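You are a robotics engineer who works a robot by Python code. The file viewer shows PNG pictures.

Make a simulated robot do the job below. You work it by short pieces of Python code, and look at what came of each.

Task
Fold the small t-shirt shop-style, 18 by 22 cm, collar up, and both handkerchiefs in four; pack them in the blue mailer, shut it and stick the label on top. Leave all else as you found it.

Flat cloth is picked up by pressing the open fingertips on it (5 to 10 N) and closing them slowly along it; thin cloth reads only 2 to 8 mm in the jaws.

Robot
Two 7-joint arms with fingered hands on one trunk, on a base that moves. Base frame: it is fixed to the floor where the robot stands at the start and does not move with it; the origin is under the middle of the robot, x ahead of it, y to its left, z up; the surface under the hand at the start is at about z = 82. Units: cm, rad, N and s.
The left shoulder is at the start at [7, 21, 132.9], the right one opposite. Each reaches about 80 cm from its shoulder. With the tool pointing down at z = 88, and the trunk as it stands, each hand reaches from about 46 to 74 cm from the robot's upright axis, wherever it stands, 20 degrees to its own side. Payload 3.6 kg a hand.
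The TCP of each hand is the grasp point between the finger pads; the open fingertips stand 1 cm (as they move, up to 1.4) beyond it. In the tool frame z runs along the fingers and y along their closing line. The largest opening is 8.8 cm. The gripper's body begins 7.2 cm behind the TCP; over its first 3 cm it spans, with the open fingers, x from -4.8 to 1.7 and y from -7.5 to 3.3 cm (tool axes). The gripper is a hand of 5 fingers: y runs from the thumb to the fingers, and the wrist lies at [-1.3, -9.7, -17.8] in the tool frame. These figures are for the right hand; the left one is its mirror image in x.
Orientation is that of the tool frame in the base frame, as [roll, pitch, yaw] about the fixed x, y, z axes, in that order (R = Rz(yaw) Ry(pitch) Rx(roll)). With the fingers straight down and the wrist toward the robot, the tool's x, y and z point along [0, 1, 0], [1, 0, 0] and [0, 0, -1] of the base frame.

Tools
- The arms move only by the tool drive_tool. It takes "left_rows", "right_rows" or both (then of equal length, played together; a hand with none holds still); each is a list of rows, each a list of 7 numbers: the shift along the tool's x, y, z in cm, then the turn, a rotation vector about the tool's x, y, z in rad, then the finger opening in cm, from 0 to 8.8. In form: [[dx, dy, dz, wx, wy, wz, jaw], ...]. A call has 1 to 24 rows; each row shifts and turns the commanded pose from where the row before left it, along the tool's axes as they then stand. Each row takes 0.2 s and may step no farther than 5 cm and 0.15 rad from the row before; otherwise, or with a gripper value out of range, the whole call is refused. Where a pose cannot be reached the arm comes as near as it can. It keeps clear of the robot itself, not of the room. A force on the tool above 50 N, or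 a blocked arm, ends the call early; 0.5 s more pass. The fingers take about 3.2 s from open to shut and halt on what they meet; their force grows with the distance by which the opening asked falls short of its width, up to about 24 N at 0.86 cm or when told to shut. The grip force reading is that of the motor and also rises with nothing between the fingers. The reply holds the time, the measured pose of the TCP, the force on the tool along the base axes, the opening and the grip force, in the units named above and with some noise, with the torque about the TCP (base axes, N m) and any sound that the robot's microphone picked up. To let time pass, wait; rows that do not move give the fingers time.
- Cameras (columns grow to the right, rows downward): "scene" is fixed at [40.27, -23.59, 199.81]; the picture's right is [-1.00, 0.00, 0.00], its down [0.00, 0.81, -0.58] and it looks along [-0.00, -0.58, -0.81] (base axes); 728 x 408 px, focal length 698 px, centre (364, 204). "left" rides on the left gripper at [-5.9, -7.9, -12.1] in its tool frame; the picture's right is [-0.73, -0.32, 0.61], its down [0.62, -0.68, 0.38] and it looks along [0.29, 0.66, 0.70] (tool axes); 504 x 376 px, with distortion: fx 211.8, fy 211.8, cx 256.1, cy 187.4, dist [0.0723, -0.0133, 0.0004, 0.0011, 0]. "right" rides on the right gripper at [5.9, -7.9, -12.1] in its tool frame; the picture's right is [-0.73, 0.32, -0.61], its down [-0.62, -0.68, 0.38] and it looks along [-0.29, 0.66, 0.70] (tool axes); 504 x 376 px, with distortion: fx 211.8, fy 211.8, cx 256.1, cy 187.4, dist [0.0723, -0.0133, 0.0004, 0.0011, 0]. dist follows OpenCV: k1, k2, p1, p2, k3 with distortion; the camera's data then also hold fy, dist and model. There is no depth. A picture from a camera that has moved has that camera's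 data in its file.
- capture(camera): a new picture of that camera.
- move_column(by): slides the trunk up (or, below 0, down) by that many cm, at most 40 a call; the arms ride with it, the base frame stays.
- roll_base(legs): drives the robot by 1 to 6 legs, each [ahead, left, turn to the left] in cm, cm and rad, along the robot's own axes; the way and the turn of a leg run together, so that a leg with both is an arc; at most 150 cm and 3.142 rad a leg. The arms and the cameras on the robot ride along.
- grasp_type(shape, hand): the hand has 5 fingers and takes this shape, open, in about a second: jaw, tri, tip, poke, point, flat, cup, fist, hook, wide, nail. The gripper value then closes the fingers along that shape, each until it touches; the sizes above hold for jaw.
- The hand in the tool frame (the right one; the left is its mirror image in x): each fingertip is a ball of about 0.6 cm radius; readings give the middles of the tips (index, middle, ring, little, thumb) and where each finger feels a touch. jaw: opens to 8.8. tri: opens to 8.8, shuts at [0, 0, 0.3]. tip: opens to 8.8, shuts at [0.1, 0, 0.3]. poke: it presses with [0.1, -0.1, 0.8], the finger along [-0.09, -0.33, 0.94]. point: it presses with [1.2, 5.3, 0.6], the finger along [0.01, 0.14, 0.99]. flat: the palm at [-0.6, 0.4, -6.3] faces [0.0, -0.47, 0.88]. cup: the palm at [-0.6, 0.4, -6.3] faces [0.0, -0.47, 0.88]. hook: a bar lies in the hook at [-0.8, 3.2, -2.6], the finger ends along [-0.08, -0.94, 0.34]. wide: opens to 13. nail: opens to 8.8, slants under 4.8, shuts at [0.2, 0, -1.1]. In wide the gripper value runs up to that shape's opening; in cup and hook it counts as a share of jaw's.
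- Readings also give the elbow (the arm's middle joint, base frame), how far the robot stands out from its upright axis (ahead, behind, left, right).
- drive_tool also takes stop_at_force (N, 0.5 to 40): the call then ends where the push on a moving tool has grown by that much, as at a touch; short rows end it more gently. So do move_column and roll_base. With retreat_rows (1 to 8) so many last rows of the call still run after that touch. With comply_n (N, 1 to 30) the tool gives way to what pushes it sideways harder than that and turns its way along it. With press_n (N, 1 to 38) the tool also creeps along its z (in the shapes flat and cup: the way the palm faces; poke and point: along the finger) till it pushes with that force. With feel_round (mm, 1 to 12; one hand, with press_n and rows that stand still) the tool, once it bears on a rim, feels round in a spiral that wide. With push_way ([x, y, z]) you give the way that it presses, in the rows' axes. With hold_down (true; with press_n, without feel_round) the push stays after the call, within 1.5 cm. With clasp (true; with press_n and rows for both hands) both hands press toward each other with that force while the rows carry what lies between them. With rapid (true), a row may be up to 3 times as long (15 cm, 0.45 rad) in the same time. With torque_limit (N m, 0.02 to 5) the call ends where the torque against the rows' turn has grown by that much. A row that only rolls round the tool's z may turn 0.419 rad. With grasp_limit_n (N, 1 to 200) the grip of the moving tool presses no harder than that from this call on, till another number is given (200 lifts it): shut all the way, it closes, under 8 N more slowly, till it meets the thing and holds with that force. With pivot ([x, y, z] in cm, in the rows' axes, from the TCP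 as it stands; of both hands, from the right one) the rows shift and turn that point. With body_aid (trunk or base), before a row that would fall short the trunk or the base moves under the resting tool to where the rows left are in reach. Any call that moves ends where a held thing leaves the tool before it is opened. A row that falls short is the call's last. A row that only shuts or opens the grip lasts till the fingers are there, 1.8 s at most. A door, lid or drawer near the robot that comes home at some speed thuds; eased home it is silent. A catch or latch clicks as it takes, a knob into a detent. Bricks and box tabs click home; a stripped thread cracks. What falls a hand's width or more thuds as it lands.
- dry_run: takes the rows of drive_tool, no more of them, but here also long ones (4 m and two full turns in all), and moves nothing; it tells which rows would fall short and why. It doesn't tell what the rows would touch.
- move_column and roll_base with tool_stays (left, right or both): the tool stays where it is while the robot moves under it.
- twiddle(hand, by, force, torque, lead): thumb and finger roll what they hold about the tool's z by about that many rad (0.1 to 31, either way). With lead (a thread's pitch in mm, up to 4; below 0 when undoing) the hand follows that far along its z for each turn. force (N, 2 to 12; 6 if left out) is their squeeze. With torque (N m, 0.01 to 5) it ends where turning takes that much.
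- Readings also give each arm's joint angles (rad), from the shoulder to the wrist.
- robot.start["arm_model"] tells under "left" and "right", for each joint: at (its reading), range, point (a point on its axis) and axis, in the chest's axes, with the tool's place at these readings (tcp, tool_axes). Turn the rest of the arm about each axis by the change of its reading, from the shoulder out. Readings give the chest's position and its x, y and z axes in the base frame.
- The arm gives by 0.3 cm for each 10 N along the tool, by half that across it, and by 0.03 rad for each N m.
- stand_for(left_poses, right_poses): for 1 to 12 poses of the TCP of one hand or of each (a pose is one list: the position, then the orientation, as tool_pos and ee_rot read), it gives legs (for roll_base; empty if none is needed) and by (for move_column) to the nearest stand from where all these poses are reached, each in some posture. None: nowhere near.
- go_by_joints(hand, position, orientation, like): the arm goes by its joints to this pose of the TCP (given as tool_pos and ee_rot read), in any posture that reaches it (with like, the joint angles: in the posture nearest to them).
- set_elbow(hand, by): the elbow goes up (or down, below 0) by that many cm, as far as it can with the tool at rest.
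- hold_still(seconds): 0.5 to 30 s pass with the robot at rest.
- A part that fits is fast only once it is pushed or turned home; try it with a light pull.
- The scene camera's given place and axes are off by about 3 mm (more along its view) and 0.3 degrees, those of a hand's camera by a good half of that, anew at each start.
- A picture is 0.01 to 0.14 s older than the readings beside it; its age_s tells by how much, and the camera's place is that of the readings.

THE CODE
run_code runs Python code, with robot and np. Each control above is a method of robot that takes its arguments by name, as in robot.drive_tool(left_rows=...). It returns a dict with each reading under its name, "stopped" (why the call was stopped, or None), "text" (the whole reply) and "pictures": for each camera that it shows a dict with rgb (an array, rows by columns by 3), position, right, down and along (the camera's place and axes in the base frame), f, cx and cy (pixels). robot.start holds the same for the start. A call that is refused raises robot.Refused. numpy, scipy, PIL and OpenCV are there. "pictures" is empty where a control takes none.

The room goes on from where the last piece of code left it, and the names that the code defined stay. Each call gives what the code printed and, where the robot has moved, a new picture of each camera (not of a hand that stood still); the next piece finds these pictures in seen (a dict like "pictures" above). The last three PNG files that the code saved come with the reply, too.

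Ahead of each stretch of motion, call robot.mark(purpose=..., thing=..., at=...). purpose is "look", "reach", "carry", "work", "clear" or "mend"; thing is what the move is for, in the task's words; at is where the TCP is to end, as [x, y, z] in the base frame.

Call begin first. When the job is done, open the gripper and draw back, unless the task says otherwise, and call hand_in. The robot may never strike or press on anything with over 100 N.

Request:
begin()

```text
The code runs in /workdir/runs/start0.
time: 0.0
left_tool_pos: [40.68, -5.57, 91.49]
left_ee_rot: [-3.14, -0.002, 1.571]
left_force: [0.0, 0.0, 0.0]
left_ft_torque: [0.0, 0.0, 0.0]
left_grip_width: 8.78
left_gripper_force: 0.0
left_shape: jaw
left_fingertips: [[-0.5, 4.93, 0.17], [0.94, 4.94, 0.31], [2.28, 5.03, -0.02], [3.55, 4.76, -1.65], [-0.01, -4.95, 0.14]]
left_joint angles: [0.031, -0.122, -0.759, 1.789, -0.496, -1.405, 0.709]
left_elbow: [10.0, 15.3, 102.8]
right_tool_pos: [33.88, -37.89, 102.8]
right_ee_rot: [-3.142, 0.0, 1.571]
right_force: [0.0, 0.0, 0.0]
right_ft_torque: [0.0, 0.0, 0.0]
right_grip_width: 8.78
right_gripper_force: 0.0
right_shape: jaw
right_fingertips: [[0.53, 4.91, 0.23], [-0.97, 4.98, 0.26], [-2.27, 5.04, -0.03], [-3.57, 4.76, -1.57], [0.05, -4.95, 0.01]]
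right_joint angles: [-0.649, 0.737, 0.578, 2.381, 0.805, -1.223, 0.222]
right_elbow: [-4.2, -42.8, 114.2]
trunk travel left (down, up): [-86.5, 7.5]
robot x, y, heading: [-0.27, -0.2, -0.009]
stands out: [47.0, 27.0, 27.0, 50.0]
chest position: [0.12, -0.22, 132.91]
chest axes: [[1.0, 0.0, -0.0009], [0.0, 1.0, 0.0016], [0.0009, -0.0016, 1.0]]
at 0 s; pictures: scene, right, left
```

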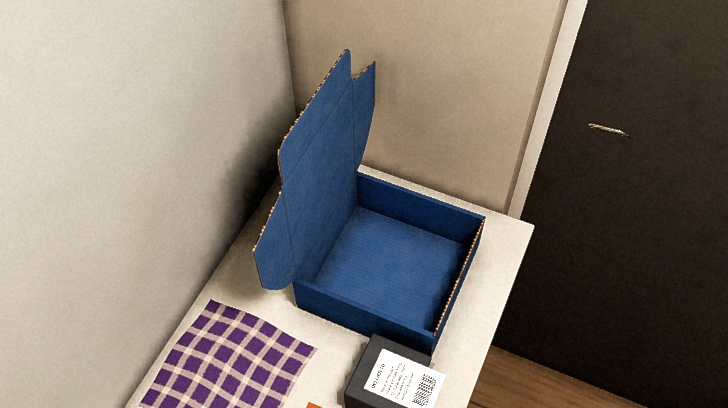

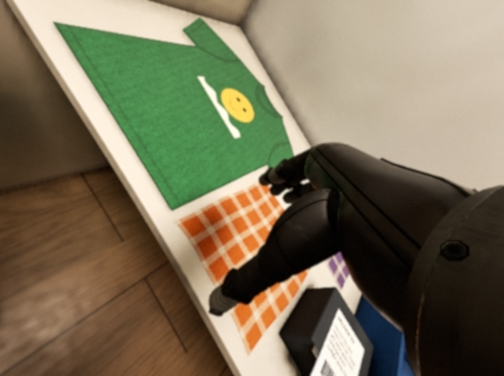

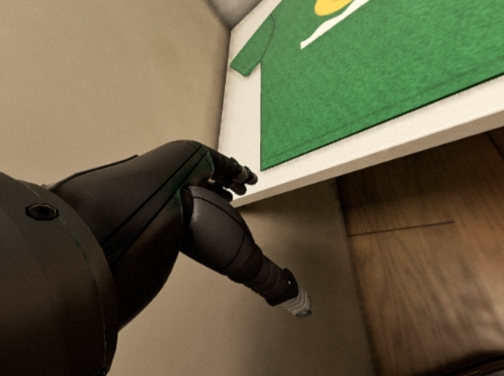

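```python
import numpy as np, cv2, json
from PIL import Image
s=robot.start
print(s.keys())
for k,v in s.items():
    if k not in('pictures','text'): print(k, v)
for c,p in s['pictures'].items():
    print(c,{k:(v if k!='rgb' else v.shape) for k,v in p.items()})
    im=Image.fromarray(p['rgb']); im.resize((im.width*2,im.height*2),Image.LANCZOS).save(f'{c}0.png')
```

```text
dict_keys(['stopped', 'text', 'time', 'left_tool_pos', 'left_ee_rot', 'left_force', 'left_ft_torque', 'left_grip_width', 'left_gripper_force', 'left_shape', 'left_fingertips', 'left_joint angles', 'left_elbow', 'right_tool_pos', 'right_ee_rot', 'right_force', 'right_ft_torque', 'right_grip_width', 'right_gripper_force', 'right_shape', 'right_fingertips', 'right_joint angles', 'right_elbow', 'trunk travel left (down, up)', 'robot x, y, heading', 'stands out', 'chest position', 'chest axes', 'pictures', 'arm_model'])
stopped None
time 0.0
left_tool_pos [40.68, -5.57, 91.49]
left_ee_rot [-3.14, -0.002, 1.571]
left_force [0.0, 0.0, 0.0]
left_ft_torque [0.0, 0.0, 0.0]
left_grip_width 8.78
left_gripper_force 0.0
left_shape jaw
left_fingertips [[-0.5, 4.93, 0.17], [0.94, 4.94, 0.31], [2.28, 5.03, -0.02], [3.55, 4.76, -1.65], [-0.01, -4.95, 0.14]]
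left_joint angles [0.031, -0.122, -0.759, 1.789, -0.496, -1.405, 0.709]
left_elbow [10.0, 15.3, 102.8]
right_tool_pos [33.88, -37.89, 102.8]
right_ee_rot [-3.142, 0.0, 1.571]
right_force [0.0, 0.0, 0.0]
right_ft_torque [0.0, 0.0, 0.0]
right_grip_width 8.78
right_gripper_force 0.0
right_shape jaw
right_fingertips [[0.53, 4.91, 0.23], [-0.97, 4.98, 0.26], [-2.27, 5.04, -0.03], [-3.57, 4.76, -1.57], [0.05, -4.95, 0.01]]
right_joint angles [-0.649, 0.737, 0.578, 2.381, 0.805, -1.223, 0.222]
right_elbow [-4.2, -42.8, 114.2]
trunk travel left (down, up) [-86.5, 7.5]
robot x, y, heading [-0.27, -0.2, -0.009]
stands out [47.0, 27.0, 27.0, 50.0]
chest position [0.12, -0.22, 132.91]
chest axes [[1.0, 0.0, -0.0009], [0.0, 1.0, 0.0016], [0.0009, -0.0016, 1.0]]
arm_model {'left': {'at': [0.03107, -0.122, -0.75992, 1.78914, -0.4955, -1.40429, 0.70825], 'range': [[-1.15192, 2.96706], [-0.40143, 2.56563], [-2.56563, 2.56563], [0.03491, 2.51327], [-2.86234, 2.86234], [-1.41372, 1.41372], [-3.00197, 3.00197]], 'point': [[6.88, 14.45, 0.0], [6.88, 21.25, -0.01], [7.17, 20.11, -9.14], [9.96, 15.47, -30.13], [17.0, 8.72, -29.89], [30.82, -3.97, -23.55], [34.14, -3.98, -27.94]], 'axis': [[0.0, -1.0, 0.0016], [0.9995, 0.0001, 0.0319], [-0.0317, 0.1234, 0.9919], [-0.6914, -0.7194, 0.0674], [-0.6978, 0.6406, -0.3204], [-0.5191, -0.7605, -0.39], [-0.6024, 0.0018, 0.7982]], 'slides': [False, False, False, False, False, False, False], 'tcp': [40.52, -5.27, -41.32], 'tool_axes': [[-0.0001, 1.0, -0.0024], [1.0, 0.0001, 0.0007], [0.0007, -0.0024, -1.0]]}, 'right': {'at': [-0.64979, 0.73583, 0.57718, 2.3815, 0.8039, -1.22295, 0.22148], 'range': [[-1.15192, 2.96706], [-0.40143, 2.56563], [-2.56563, 2.56563], [0.03491, 2.51327], [-2.86234, 2.86234], [-1.41372, 1.41372], [-3.00197, 3.00197]], 'point': [[6.88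, -14.02, 0.04], [6.88, -20.81, 0.05], [2.76, -27.0, -5.37], [-4.27, -42.61, -18.65], [5.44, -42.87, -17.68], [24.0, -38.75, -12.14], [27.31, -38.76, -16.53]], 'axis': [[0.0, -1.0, 0.0016], [-0.7967, 0.001, 0.6044], [-0.448, -0.6721, -0.5895], [-0.0948, -0.62, 0.7789], [0.9372, 0.2082, 0.2798], [0.1759, -0.9749, 0.1363], [0.6026, -0.0029, -0.798]], 'slides': [False, False, False, False, False, False, False], 'tcp': [33.7, -37.55, -29.92], 'tool_axes': [[-0.0005, 1.0, -0.004], [1.0, 0.0006, 0.001], [0.001, -0.004, -1.0]]}}
scene {'position': array([ 40.27, -23.59, 199.81]), 'right': array([-1.    ,  0.0036,  0.    ]), 'down': array([ 0.0029,  0.8141, -0.5807]), 'along': array([-0.0021, -0.5807, -0.8141]), 'f': 697.6, 'cx': 364.0, 'cy': 204.0, 'age_s': 0.043, 'rgb': (408, 728, 3)}
right {'position': array([ 26.05, -31.96, 114.72]), 'right': array([ 0.3239, -0.7253,  0.6075]), 'down': array([-0.6804, -0.6248, -0.383 ]), 'along': array([ 0.6573, -0.2893, -0.6958]), 'f': 211.8, 'cx': 256.1, 'cy': 187.4, 'fy': 211.8, 'dist': array([ 0.0723, -0.0133,  0.0004,  0.0011,  0.    ]), 'model': 'radial', 'age_s': 0.034, 'rgb': (376, 504, 3)}
left {'position': array([ 32.77, -11.47, 103.6 ]), 'right': array([-0.3222, -0.7255, -0.6081]), 'down': array([-0.682 ,  0.6235, -0.3823]), 'along': array([ 0.6565,  0.2915, -0.6957]), 'f': 211.8, 'cx': 256.1, 'cy': 187.4, 'fy': 211.8, 'dist': array([ 0.0723, -0.0133,  0.0004,  0.0011,  0.    ]), 'model': 'radial', 'age_s': 0.031, 'rgb': (376, 504, 3)}
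at 0 s; pictures: scene0.png, right0.png, left0.png
```

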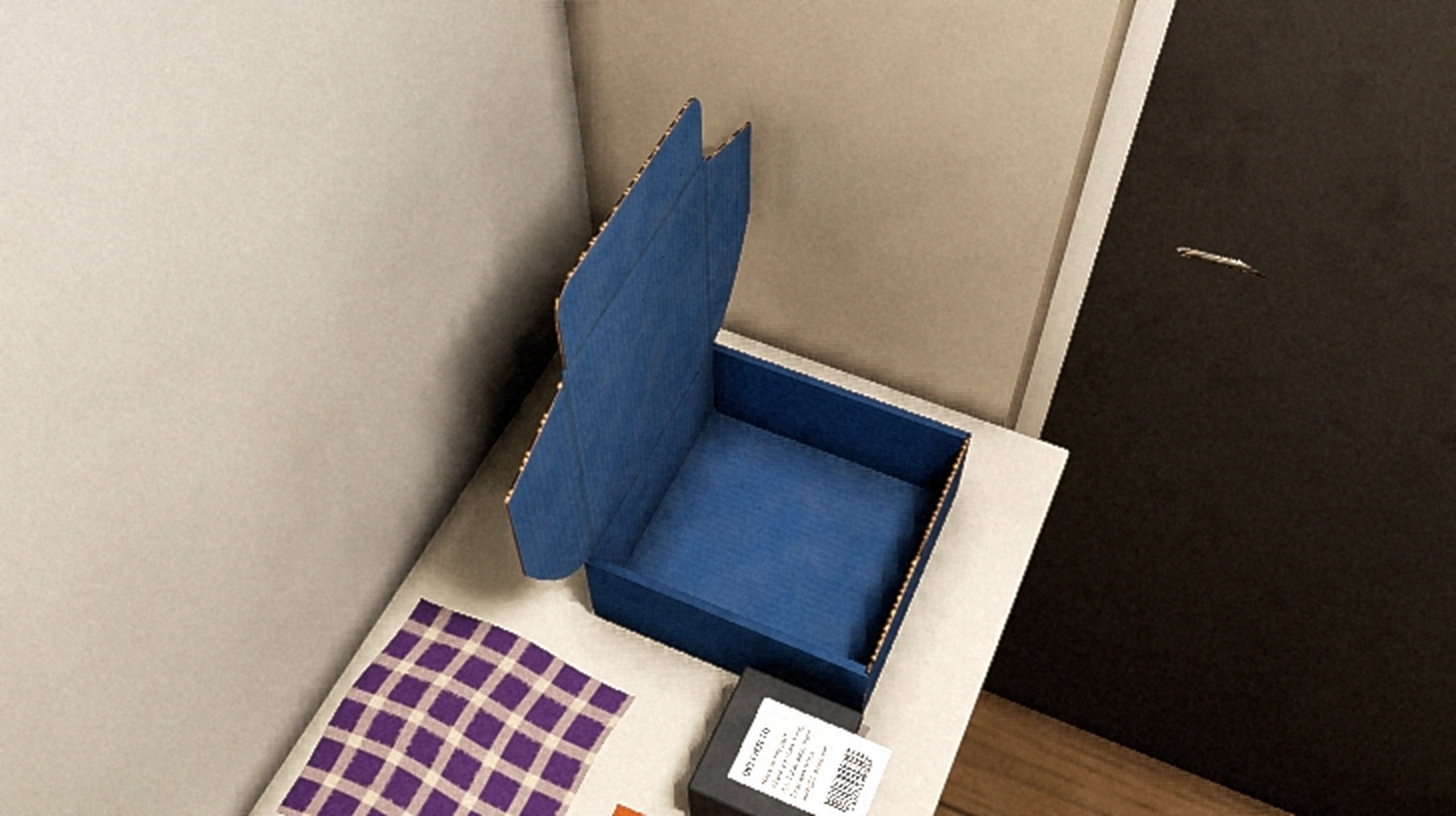

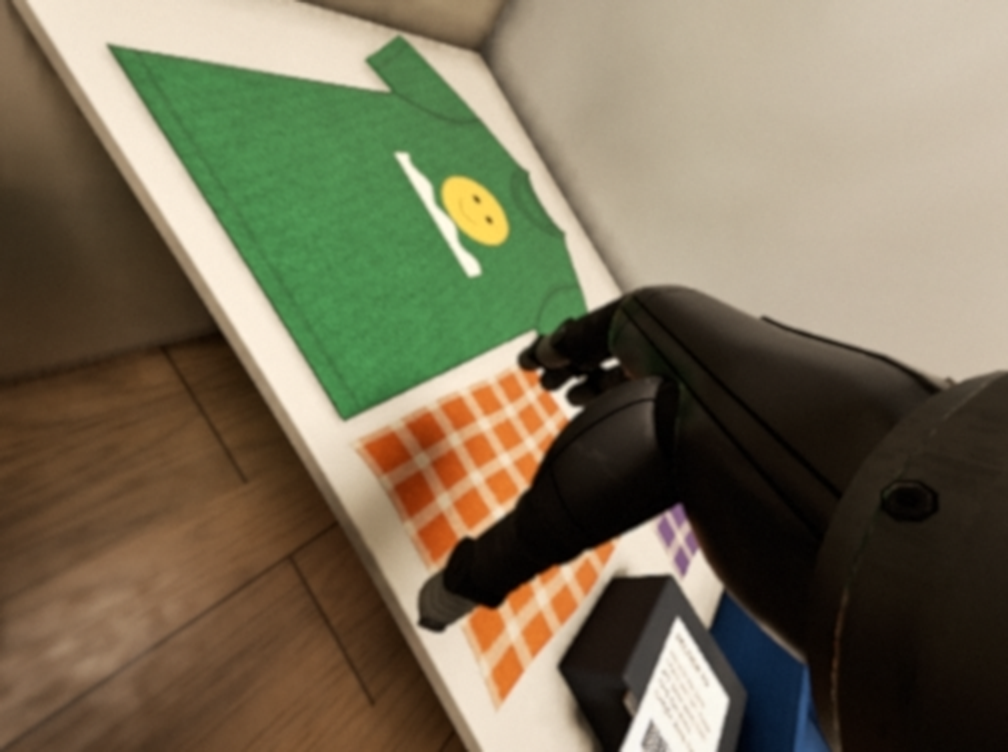

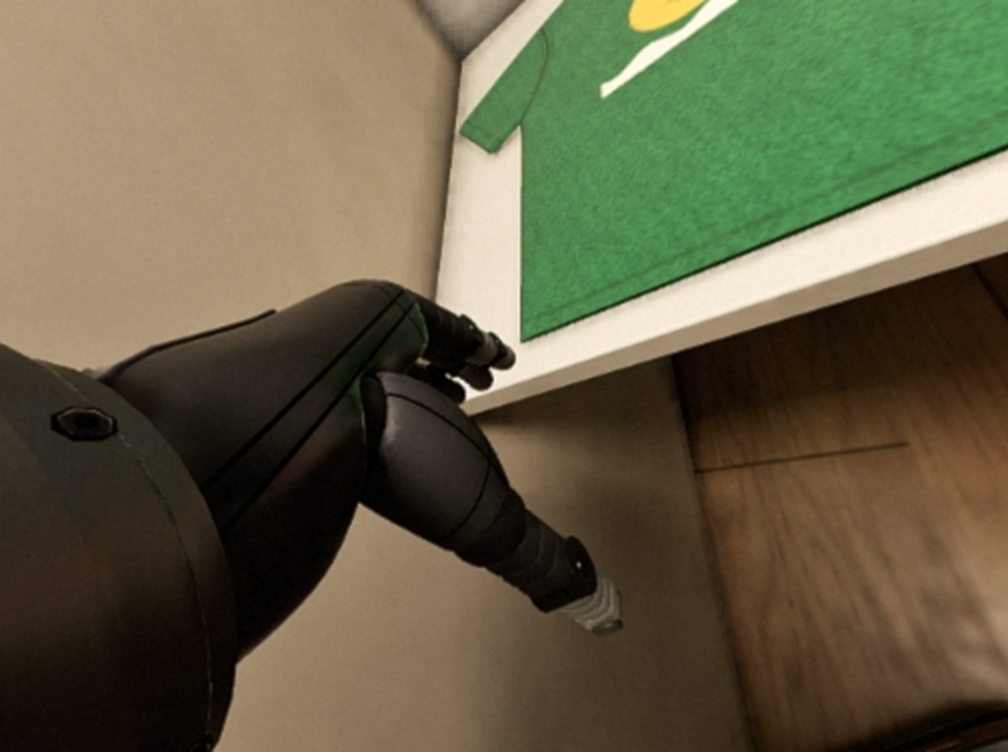

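```python
from scipy.spatial.transform import Rotation as Rot
from PIL import ImageDraw
def proj(p,P):
    P=np.asarray(P,float); d=P-np.asarray(p['position'])
    X=d@np.asarray(p['right']);Y=d@np.asarray(p['down']);Z=d@np.asarray(p['along'])
    Zs=np.where(Z>1e-3,Z,np.nan)
    x=X/Zs;y=Y/Zs
    if 'dist' in p and p['dist'] is not None:
        k1,k2,p1,p2,k3=p['dist']; r2=x*x+y*y
        bad=r2>3.2
        f=1+k1*r2+k2*r2*r2+k3*r2**3
        xd=x*f+2*p1*x*y+p2*(r2+2*x*x); yd=y*f+p1*(r2+2*y*y)+2*p2*x*y
        x=np.where(bad,np.nan,xd);y=np.where(bad,np.nan,yd)
    return np.stack([p['f']*x+p['cx'],p.get('fy',p['f'])*y+p['cy']],-1)
def ray(p,u,v):
    x=(u-p['cx'])/p['f'];y=(v-p['cy'])/p.get('fy',p['f'])
    if 'dist' in p and p['dist'] is not None:
        k1,k2,p1,p2,k3=p['dist']; xd,yd=x,y
        for i in range(30):
            r2=x*x+y*y; f=1+k1*r2+k2*r2*r2+k3*r2**3
            x=(xd-(2*p1*x*y+p2*(r2+2*x*x)))/f; y=(yd-(p1*(r2+2*y*y)+2*p2*x*y))/f
    d=x*np.asarray(p['right'])+y*np.asarray(p['down'])+np.asarray(p['along'])
    return np.asarray(p['position'],float),d/np.linalg.norm(d)
def onz(p,u,v,z=82):
    o,d=ray(p,u,v); return o+d*(z-o[2])/d[2]
def tri(obs):
    A=np.zeros((3,3));b=np.zeros(3);R=[]
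    for p,u,v in obs:
        o,d=ray(p,u,v);M=np.eye(3)-np.outer(d,d);A+=M;b+=M@o;R.append((o,M))
    X=np.linalg.solve(A,b); return X,[round(float(np.linalg.norm(M@(X-o))),2) for o,M in R]
def top(p,x0,x1,y0,y1,z=82,sc=8,grid=10):
    # up = +x, left=+y
    H=int((x1-x0)*sc);W=int((y1-y0)*sc)
    xs=x1-(np.arange(H)+.5)/sc; ys=y1-(np.arange(W)+.5)/sc
    X,Y=np.meshgrid(xs,ys,indexing='ij')
    uv=proj(p,np.stack([X,Y,np.full_like(X,z)],-1)); uv=np.nan_to_num(uv,nan=-99).astype(np.float32)
    im=Image.fromarray(cv2.remap(p['rgb'],uv[...,0],uv[...,1],cv2.INTER_CUBIC))
    d=ImageDraw.Draw(im)
    for x in np.arange(np.ceil(x0/grid)*grid,x1,grid):
        r=(x1-x)*sc; d.line([(0,r),(W,r)],fill=(0,255,255),width=1); d.text((2,r),f'{x:.0f}',fill=(255,0,0))
    for y in np.arange(np.ceil(y0/grid)*grid,y1,grid):
        c=(y1-y)*sc; d.line([(c,0),(c,H)],fill=(0,255,255),width=1); d.text((c+2,2),f'{y:.0f}',fill=(255,0,0))
    return im
P0=s['pictures']
for c in P0: top(P0[c],0,125,-140,40,sc=7).save(f't_{c}.png')
```

```text
at 0 s; pictures: t_scene.png, t_right.png, t_left.png
```

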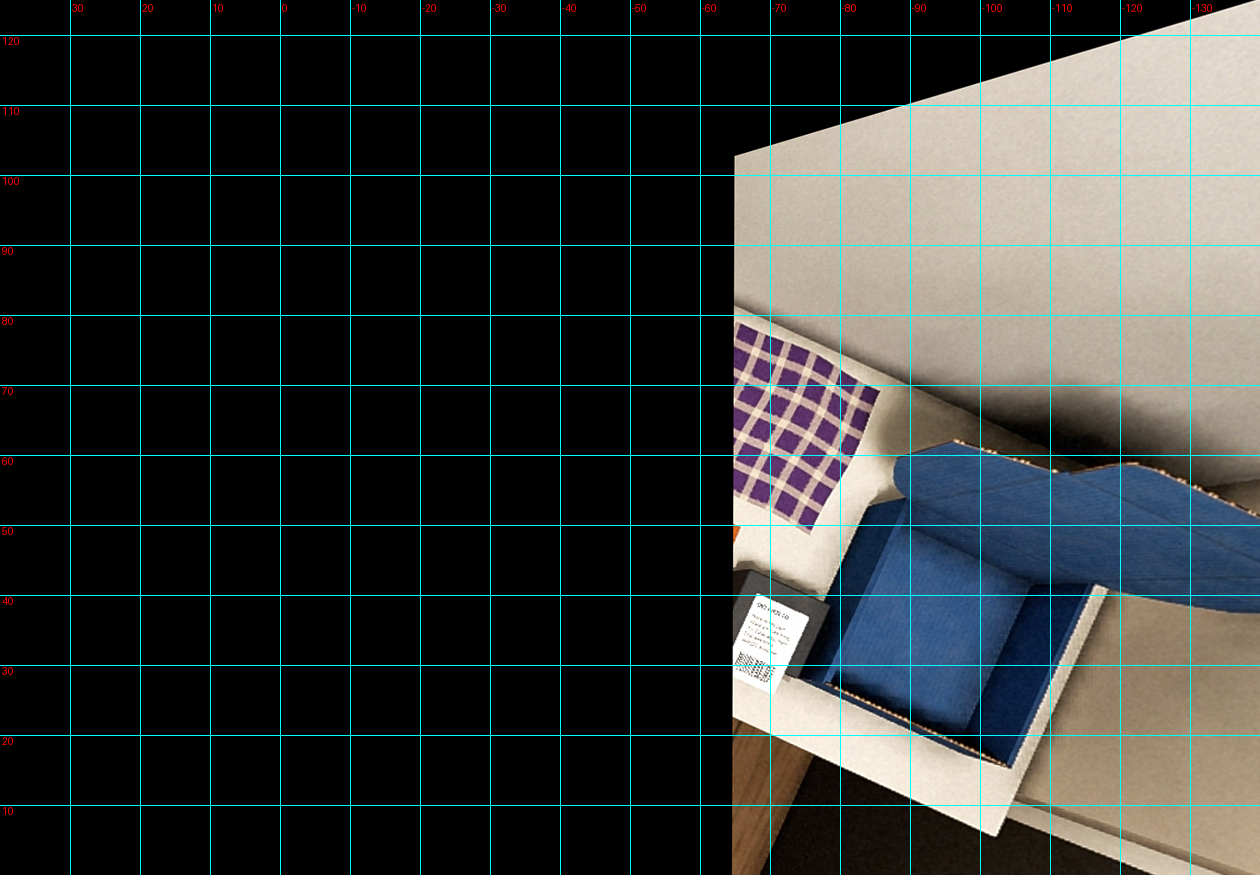

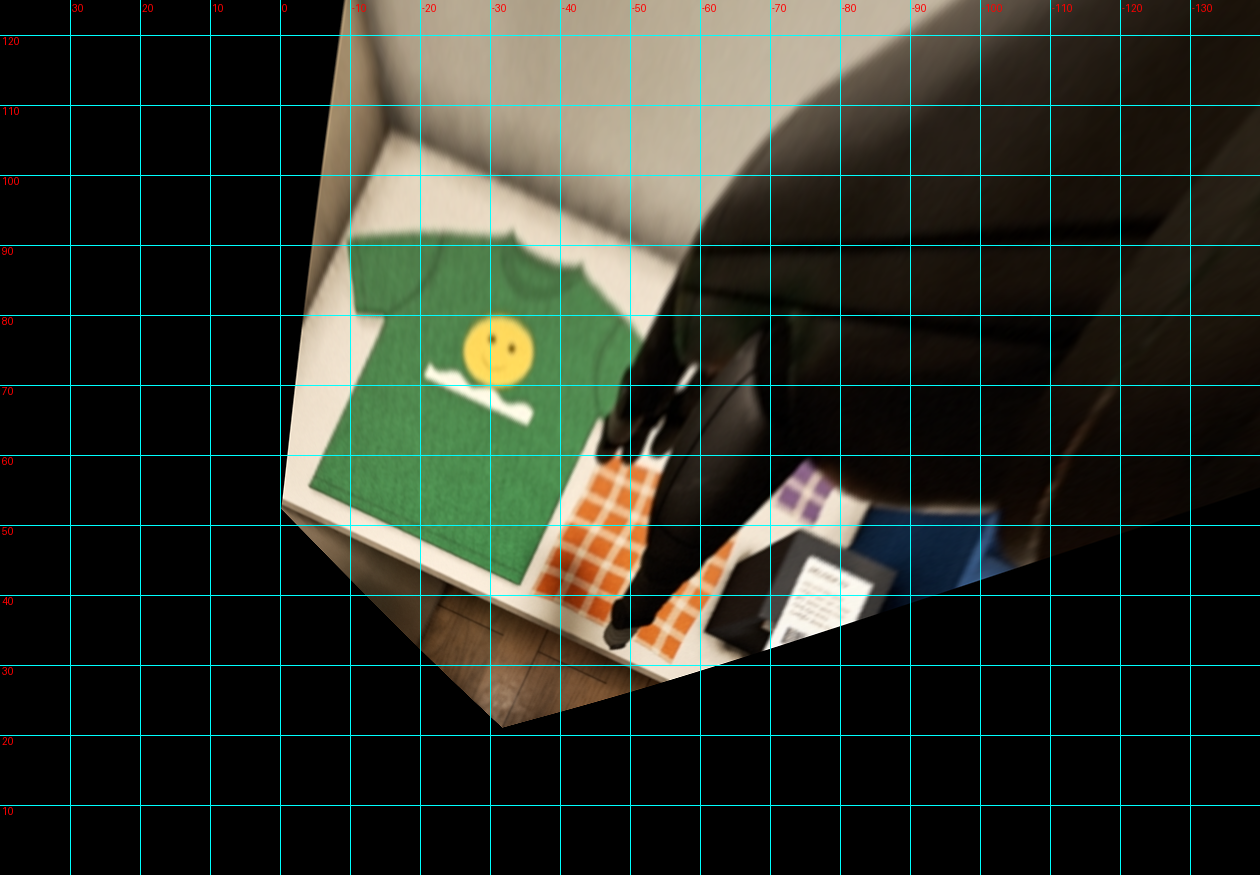

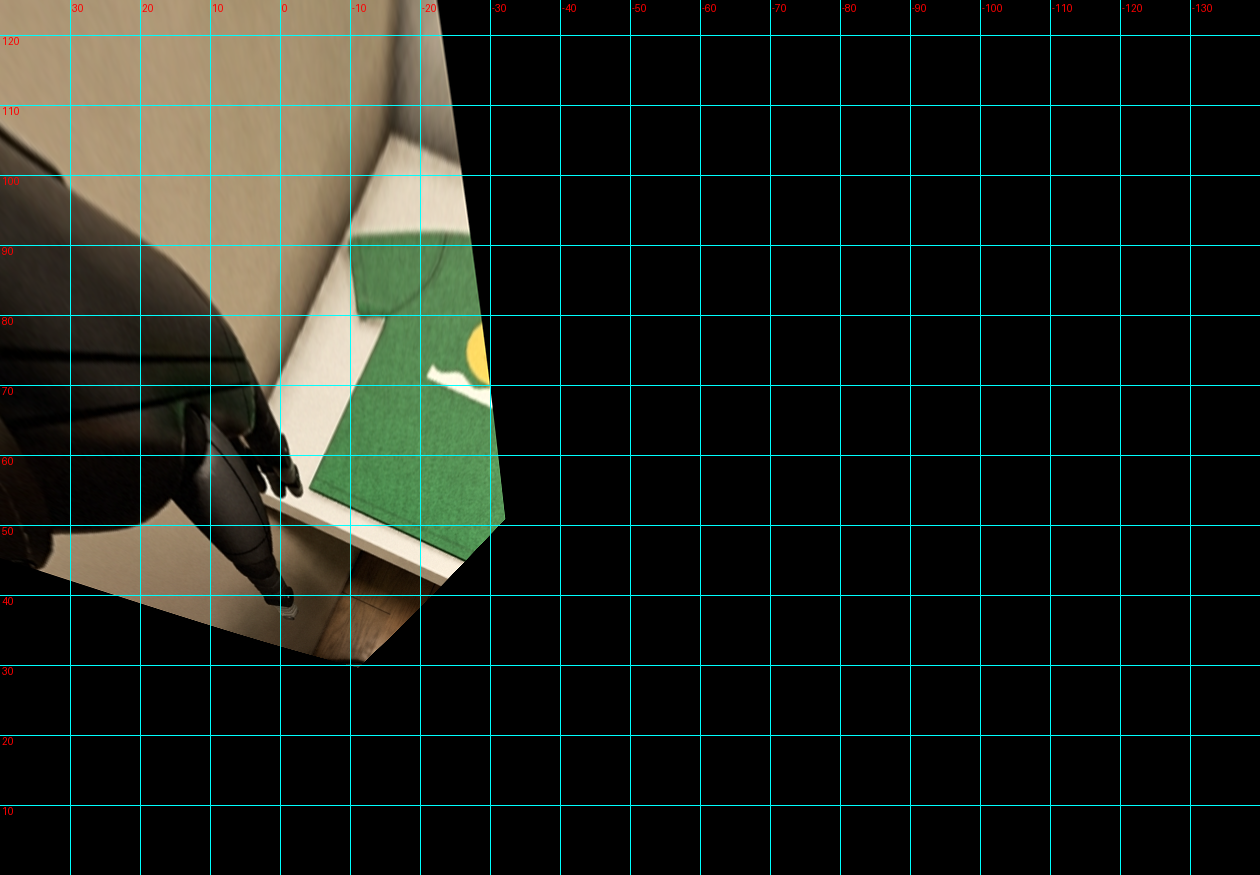

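```python
TH=np.radians(-25.04)
RT=Rot.from_euler('z',TH).as_matrix()   # table -> base
def B(p): return np.asarray(p,float)@RT.T
def T(p): return np.asarray(p,float)@RT
def topT(p,u0,u1,v0,v1,z=82,sc=8,grid=5,lines=True):
    H=int((u1-u0)*sc);W=int((v1-v0)*sc)
    xs=u1-(np.arange(H)+.5)/sc; ys=v1-(np.arange(W)+.5)/sc
    X,Y=np.meshgrid(xs,ys,indexing='ij')
    uv=proj(p,B(np.stack([X,Y,np.full_like(X,z)],-1))); uv=np.nan_to_num(uv,nan=-99).astype(np.float32)
    im=Image.fromarray(cv2.remap(p['rgb'],uv[...,0],uv[...,1],cv2.INTER_CUBIC))
    d=ImageDraw.Draw(im,'RGBA')
    if lines:
      for x in np.arange(np.ceil(u0/grid)*grid,u1,grid):
        r=(u1-x)*sc; d.line([(0,r),(W,r)],fill=(0,255,255,110),width=1); d.text((2,r),f'{x:.0f}',fill=(255,0,0))
      for y in np.arange(np.ceil(v0/grid)*grid,v1,grid):
        c=(v1-y)*sc; d.line([(c,0),(c,H)],fill=(0,255,255,110),width=1); d.text((c+2,2),f'{y:.0f}',fill=(255,0,0))
    return im
topT(P0['right'],42,108,-62,36,sc=13).save('a.png')
topT(P0['scene'],42,108,-96,-15,sc=14).save('b.png')
def crop(p,x0,y0,x1,y1,k=4):
    im=Image.fromarray(p['rgb']).crop((x0,y0,x1,y1)).resize(((x1-x0)*k,(y1-y0)*k),Image.LANCZOS)
    d=ImageDraw.Draw(im,'RGBA')
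    for x in range((x0//20+1)*20,x1,20):
        c=(x-x0+.5)*k; d.line([(c,0),(c,8)],fill=(255,0,0)); d.text((c+2,8),str(x),fill=(255,0,0))
    for y in range((y0//20+1)*20,y1,20):
        c=(y-y0+.5)*k; d.line([(0,c),(8,c)],fill=(255,0,0)); d.text((10,c-4),str(y),fill=(255,0,0))
    return im
crop(P0['scene'],235,35,505,408,4).save('c.png')
```

```text
at 0 s; pictures: a.png, b.png, c.png
```

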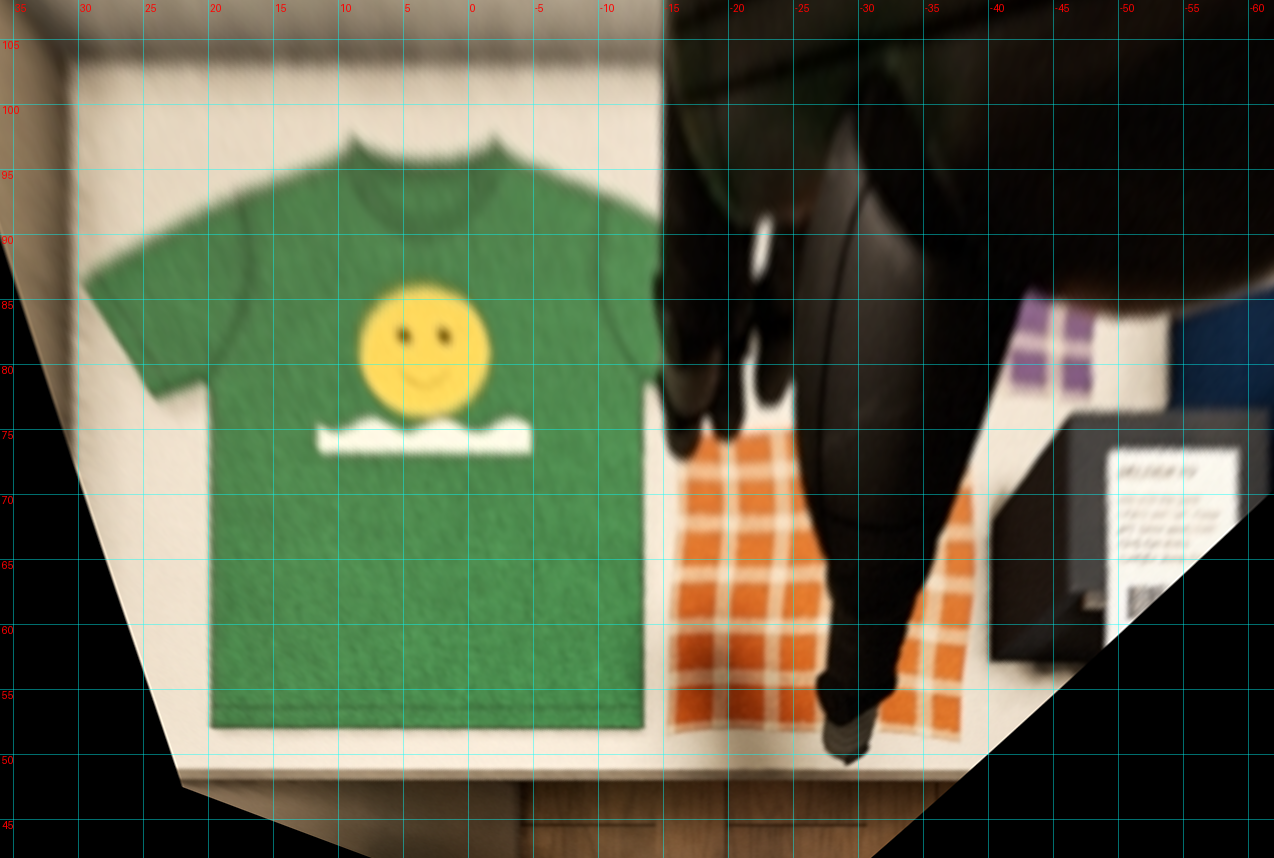

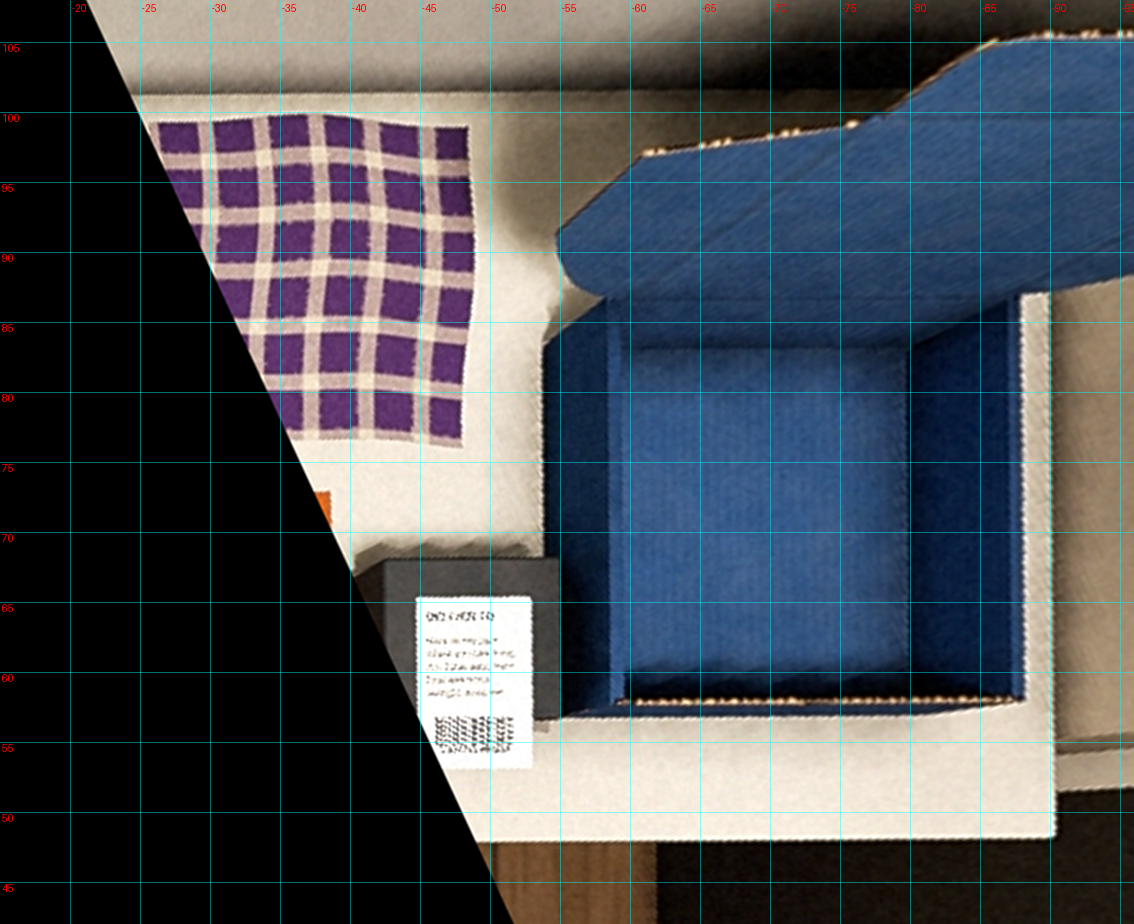

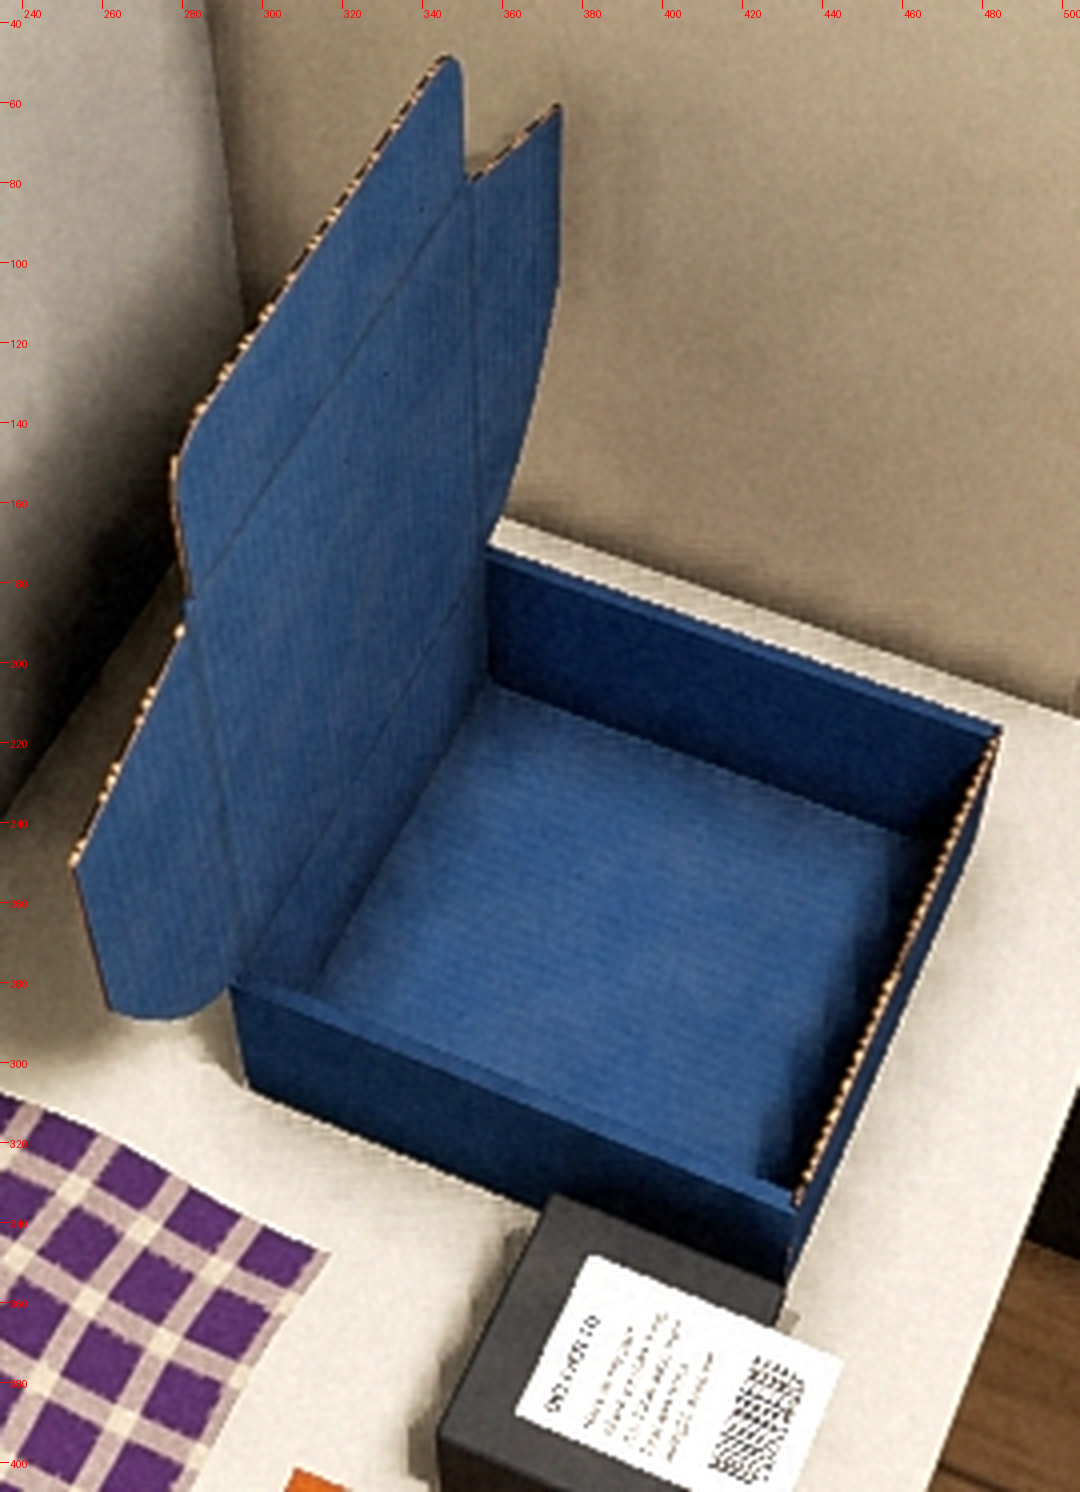

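```python
np.set_printoptions(precision=2,suppress=True,linewidth=160)
S=P0['scene'];L=P0['left'];R=P0['right']
print('left wall floor',T(onz(L,336,178,0)),T(onz(L,375,376,0)),T(onz(R,0,190,0)),T(onz(R,108,167,0)))
print('right wall floor',T(onz(S,492,346,0)),T(onz(S,640,406,0)))
def onplane(p,u,v,axis,val):
    o,d=ray(p,u,v);o=T(o);d=T(d);return o+d*(val-o[axis])/d[axis]
b=T(onz(S,296,305.5));print('box back-left bottom',b)
print('top',onplane(S,292.5,280.5,1,b[1]))
for z in (89,90,91):
    print(z,[T(onz(S,*q,z)) for q in [(292.5,280.5),(433.5,334),(484.5,217),(356,171)]])
print('floor corners',[T(onz(S,*q,82.3)) for q in [(358,205),(315,277),(462,243)]])
print('front bottom',T(onz(S,431,354)),T(onz(S,479,238)))
print('lid L',onplane(S,281,185,1,-55),'lid R',onplane(S,351,80,1,-79.5))
print('handle',onplane(S,590,125,1,-85),onplane(S,628,134,1,-85))
print('label corners',tri([(S,382,348),(R,339,308.5)]), tri([(S,363,388),(R,339,308.5)]),tri([(S,382,348),(R,363,345)]))
for q in [((363,388),(339,308.5)),((382,348),(363,345)),((344,393),(334,288)),((373,333),(372,347))]:
    X,e=tri([(S,*q[0]),(R,*q[1])]);print(T(X),e)
crop(R,260,250,420,376,7).save('a.png')
crop(S,330,320,460,408,9).save('b.png')
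crop(L,300,150,504,376,5).save('c.png')
```

```text
left wall floor [93.55 30.21  0.  ] [14.34 30.92  0.  ] [39.92 31.31  0.  ] [73.79 30.15  0.  ]
right wall floor [  48.13 -101.56    0.  ] [   2.9  -101.82    0.  ]
box back-left bottom [ 83.52 -53.96  82.  ]
top [ 83.35 -53.96  91.69]
89 [array([ 84.27, -55.2 ,  89.  ]), array([ 57.25, -56.13,  89.  ]), array([ 57.32, -83.02,  89.  ]), array([ 84.57, -82.81,  89.  ])]
90 [array([ 83.92, -54.74,  90.  ]), array([ 57.15, -55.66,  90.  ]), array([ 57.22, -82.31,  90.  ]), array([ 84.22, -82.1 ,  90.  ])]
91 [array([ 83.58, -54.28,  91.  ]), array([ 57.06, -55.2 ,  91.  ]), array([ 57.12, -81.6 ,  91.  ]), array([ 83.88, -81.39,  91.  ])]
floor corners [array([ 82.69, -79.65,  82.3 ]), array([ 82.98, -60.77,  82.3 ]), array([ 59.97, -79.94,  82.3 ])]
front bottom [ 56.91 -55.58  82.  ] [ 57.32 -82.68  82.  ]
lid L [ 83.28 -55.   118.45] lid R [ 83.63 -79.5  117.66]
handle [ 45.24 -85.   118.97] [ 39.54 -85.   119.59]
label corners (array([ 39.7 , -70.67,  88.17]), [3.36, 3.36]) (array([ 40.44, -64.92,  90.3 ]), [0.19, 0.19]) (array([ 37.59, -71.75,  90.14]), [0.59, 0.59])
[ 64.11 -41.7   90.3 ] [0.19, 0.19]
[ 64.43 -49.09  90.14] [0.59, 0.59]
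[ 66.67 -39.89  89.54] [0.19, 0.19]
[ 66.84 -51.43  89.63] [0.27, 0.27]
at 0 s; pictures: a.png, b.png, c.png
```

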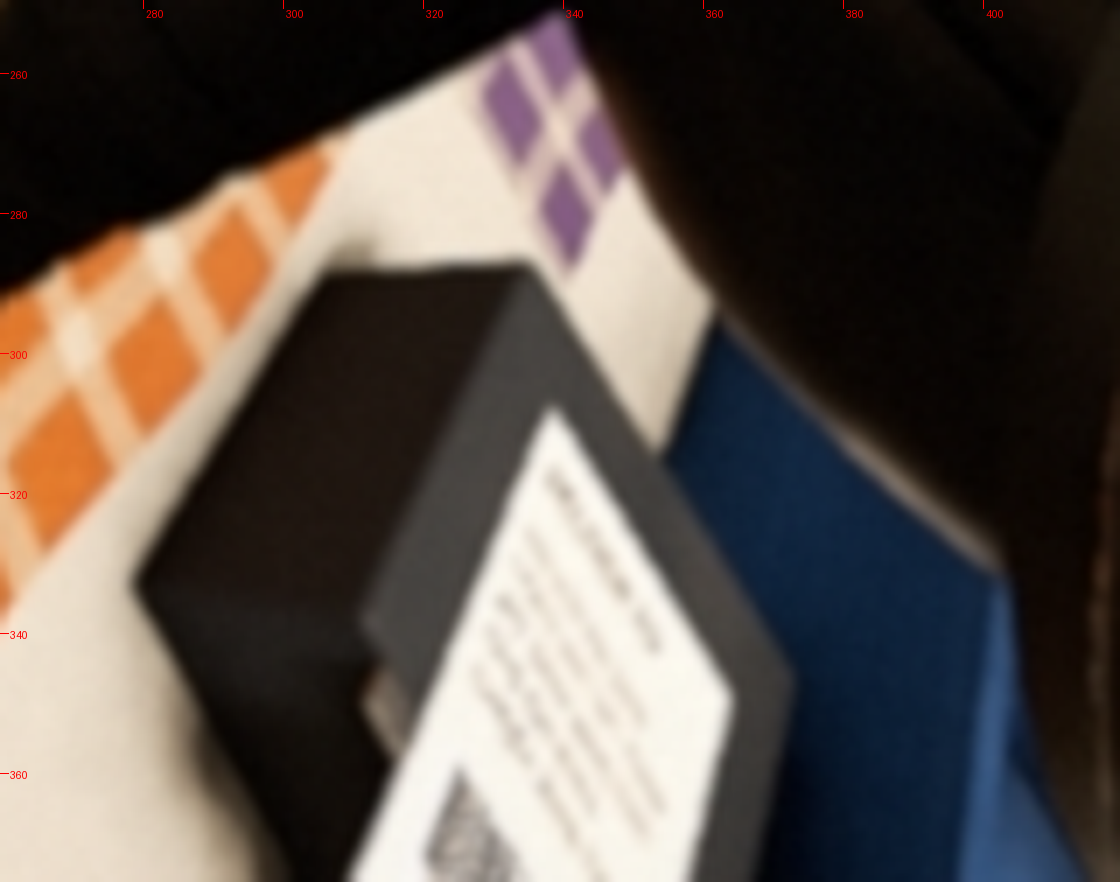

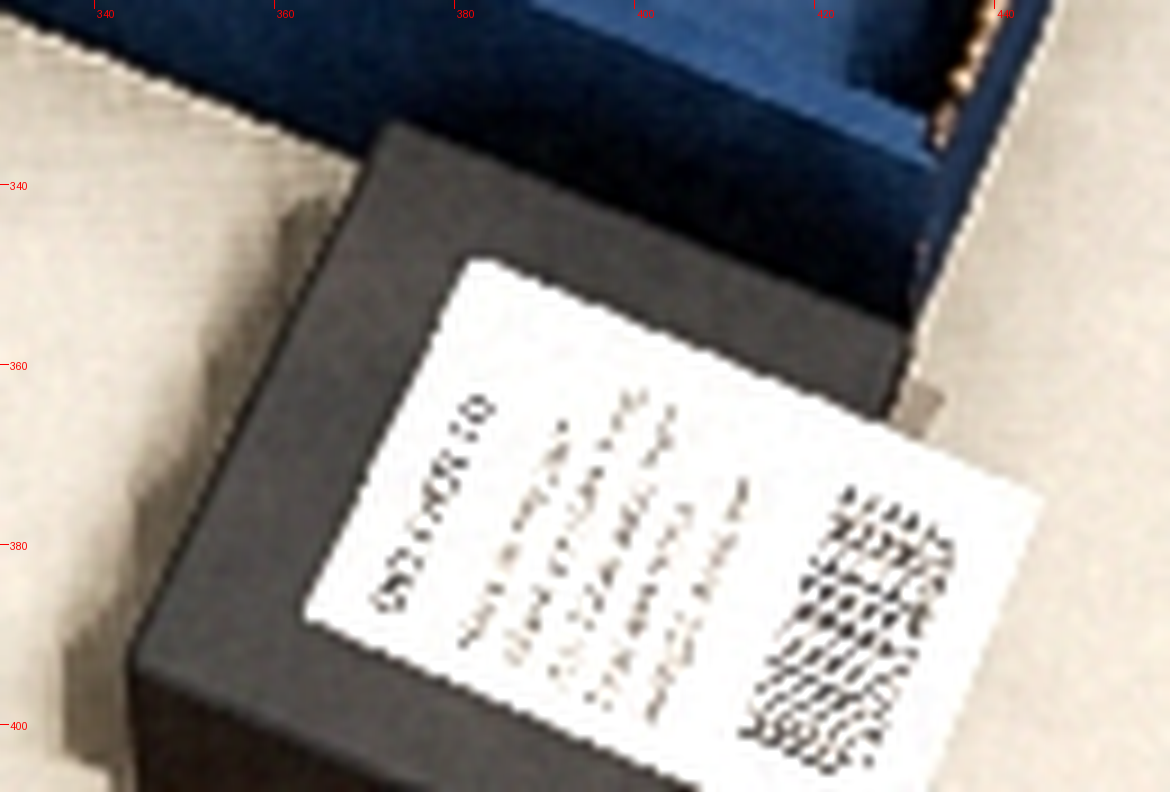

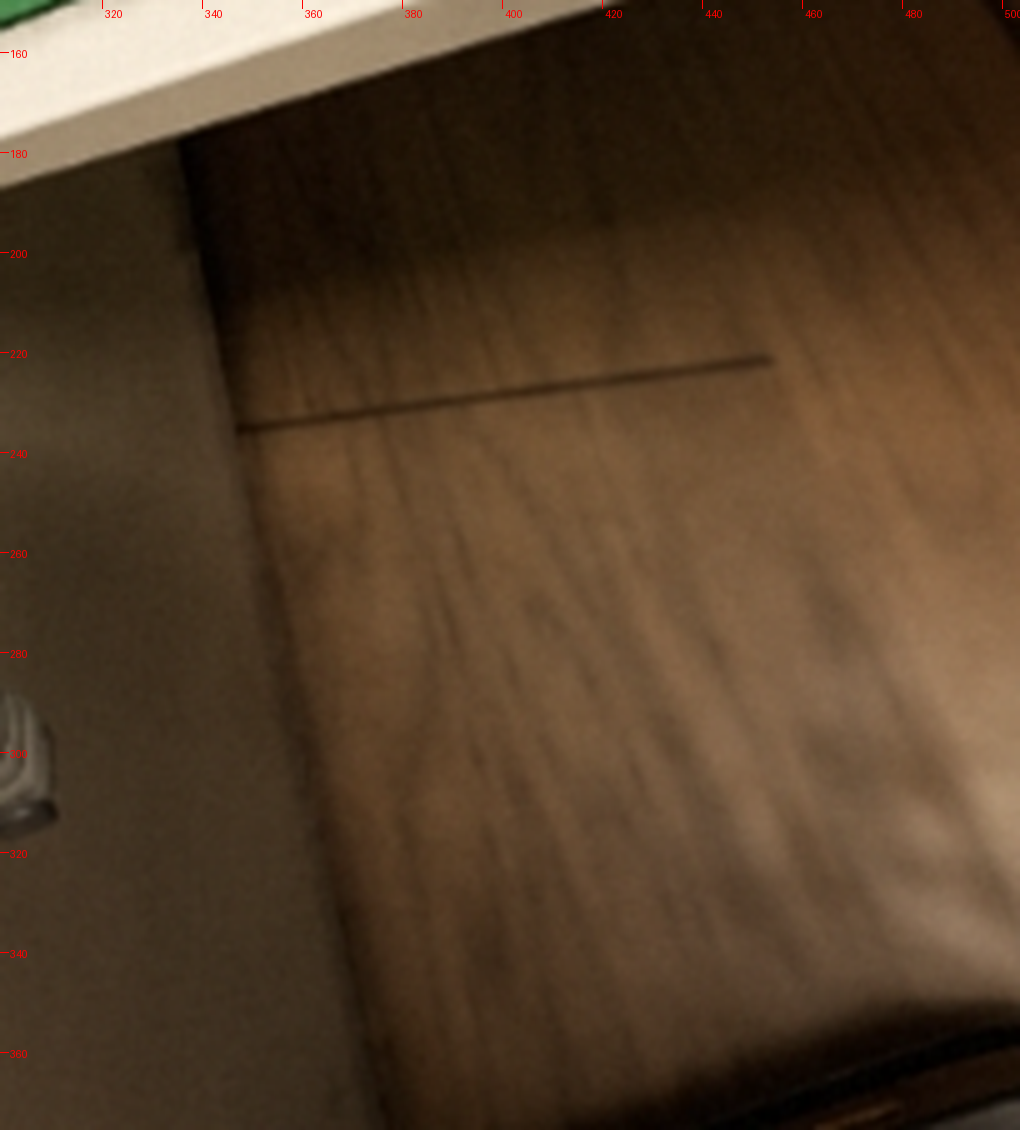

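```python
from scipy.optimize import least_squares
from scipy.spatial.transform import Slerp
AM=s['arm_model']
def rodr(a,t):
    K=np.array([[0,-a[2],a[1]],[a[2],0,-a[0]],[-a[1],a[0],0]]);return np.eye(3)+np.sin(t)*K+(1-np.cos(t))*K@K
_M={h:dict(at=np.array(AM[h]['at']),pt=np.array(AM[h]['point']),ax=np.array(AM[h]['axis'])/np.linalg.norm(AM[h]['axis'],axis=1)[:,None],tcp=np.array(AM[h]['tcp']),Rt=Rot.from_matrix(np.array(AM[h]['tool_axes']).T).as_matrix(),rg=np.array(AM[h]['range'])) for h in AM}
def fk(h,q):
    m=_M[h];Rc=np.eye(3);t=np.zeros(3);pts=[]
    for i in range(7):
        pts.append(Rc@m['pt'][i]+t)
        Ri=rodr(m['ax'][i],q[i]-m['at'][i]);ti=m['pt'][i]-Ri@m['pt'][i]
        t=Rc@ti+t;Rc=Rc@Ri
    return Rc@m['tcp']+t,Rc@m['Rt'],np.array(pts)
R0=np.array([[0,1,0],[1,0,0],[0,0,-1.]]).T
def ori(yaw=0,pitch=0,roll=0):
    # table frame; yaw left +, pitch>0 tips the fingers away from wrist side, roll about closing line
    return Rot.from_euler('z',yaw,degrees=True).as_matrix()@Rot.from_euler('y',-pitch,degrees=True).as_matrix()@Rot.from_euler('x',roll,degrees=True).as_matrix()@R0
def ik(h,p,Rm,stand,q0=None,w=0.02):
    # stand=(U,V,heading deg,chest z) in the table frame
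    Rs=Rot.from_euler('z',stand[2],degrees=True).as_matrix();o=np.array([stand[0],stand[1],stand[3]])
    pc=Rs.T@(np.array(p,float)-o);Rc=Rs.T@Rm;m=_M[h]
    qn=np.array([0.3,0.35,-0.3 if h=='left' else 0.3,1.4,0,-0.7,0])
    if q0 is None:q0=qn
    def f(q):
        a,b,_=fk(h,q);return np.r_[a-pc,20*Rot.from_matrix(b@Rc.T).as_rotvec(),w*10*(q-qn)*np.array([.3,1,.5,.2,.3,1,.2])]
    r=least_squares(f,np.clip(q0,m['rg'][:,0]+.03,m['rg'][:,1]-.03),bounds=(m['rg'][:,0]+.02,m['rg'][:,1]-.02))
    a,b,pts=fk(h,r.x)
    return r.x,float(np.linalg.norm(r.fun[:6])),pts@Rs.T+o
for zc in (140,133,126,119):
    row=[]
    for d in range(24,80,4):
        q,e,pts=ik('right',[d,-11,82.9],ori(10),(0,0,0,zc));row.append(f'{d}:{e:.1f}/{q[5]:.1f}/{pts[3][1]:.0f}')
    print(zc,' '.join(row))
print(robot.stand_for(left_poses=[[*B([53.5,-17.5,83]),-3.1416,0,1.571+TH],[*B([73.5,-17.5,83]),-3.1416,0,1.571+TH]],right_poses=[[*B([53.5,-36,83]),-3.1416,0,1.571+TH],[*B([73.5,-36,83]),-3.1416,0,1.571+TH]]))
print([m for m in dir(robot) if not m.startswith('_')])
```

```text
140 24:0.0/-0.6/-26 28:0.0/-0.7/-25 32:0.0/-0.7/-25 36:0.0/-0.7/-25 40:0.0/-0.7/-24 44:0.0/-0.7/-23 48:0.0/-0.7/-23 52:0.0/-0.7/-22 56:0.0/-0.6/-20 60:0.0/-0.5/-18 64:2.1/-0.3/-17 68:5.0/-0.3/-17 72:8.0/-0.3/-18 76:11.1/-0.2/-18
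133 24:0.0/-0.8/-26 28:0.0/-0.9/-26 32:0.0/-0.9/-25 36:0.0/-1.0/-25 40:0.0/-1.0/-25 44:0.0/-1.0/-25 48:0.0/-1.0/-24 52:0.0/-0.9/-24 56:0.0/-0.9/-23 60:0.0/-0.8/-21 64:0.0/-0.7/-19 68:1.2/-0.4/-17 72:4.3/-0.4/-17 76:7.5/-0.4/-18
126 24:0.0/-1.0/-25 28:0.0/-1.1/-25 32:0.0/-1.1/-25 36:0.0/-1.2/-26 40:0.0/-1.2/-26 44:0.0/-1.2/-26 48:0.0/-1.2/-26 52:0.0/-1.2/-25 56:0.0/-1.1/-25 60:0.0/-1.1/-23 64:0.0/-1.0/-21 68:0.0/-0.8/-19 72:1.4/-0.6/-17 76:4.5/-0.5/-17
119 24:3.4/-1.3/-29 28:1.7/-1.4/-27 32:0.0/-1.4/-21 36:0.0/-1.4/-12 40:0.0/-1.4/-40 44:0.0/-1.4/-37 48:0.0/-1.4/-32 52:0.0/-1.4/-28 56:0.0/-1.3/-27 60:0.0/-1.3/-26 64:0.0/-1.2/-24 68:0.0/-1.1/-21 72:0.0/-0.9/-18 76:2.4/-0.6/-17
{'stopped': None, 'text': 'legs: [[30.0, -30.0, 0.0]]\nby: 0.0', 'legs': [[30.0, -30.0, 0.0]], 'by': 0.0, 'pictures': {}}
['Refused', 'start']
at 0 s; pictures: scene
```

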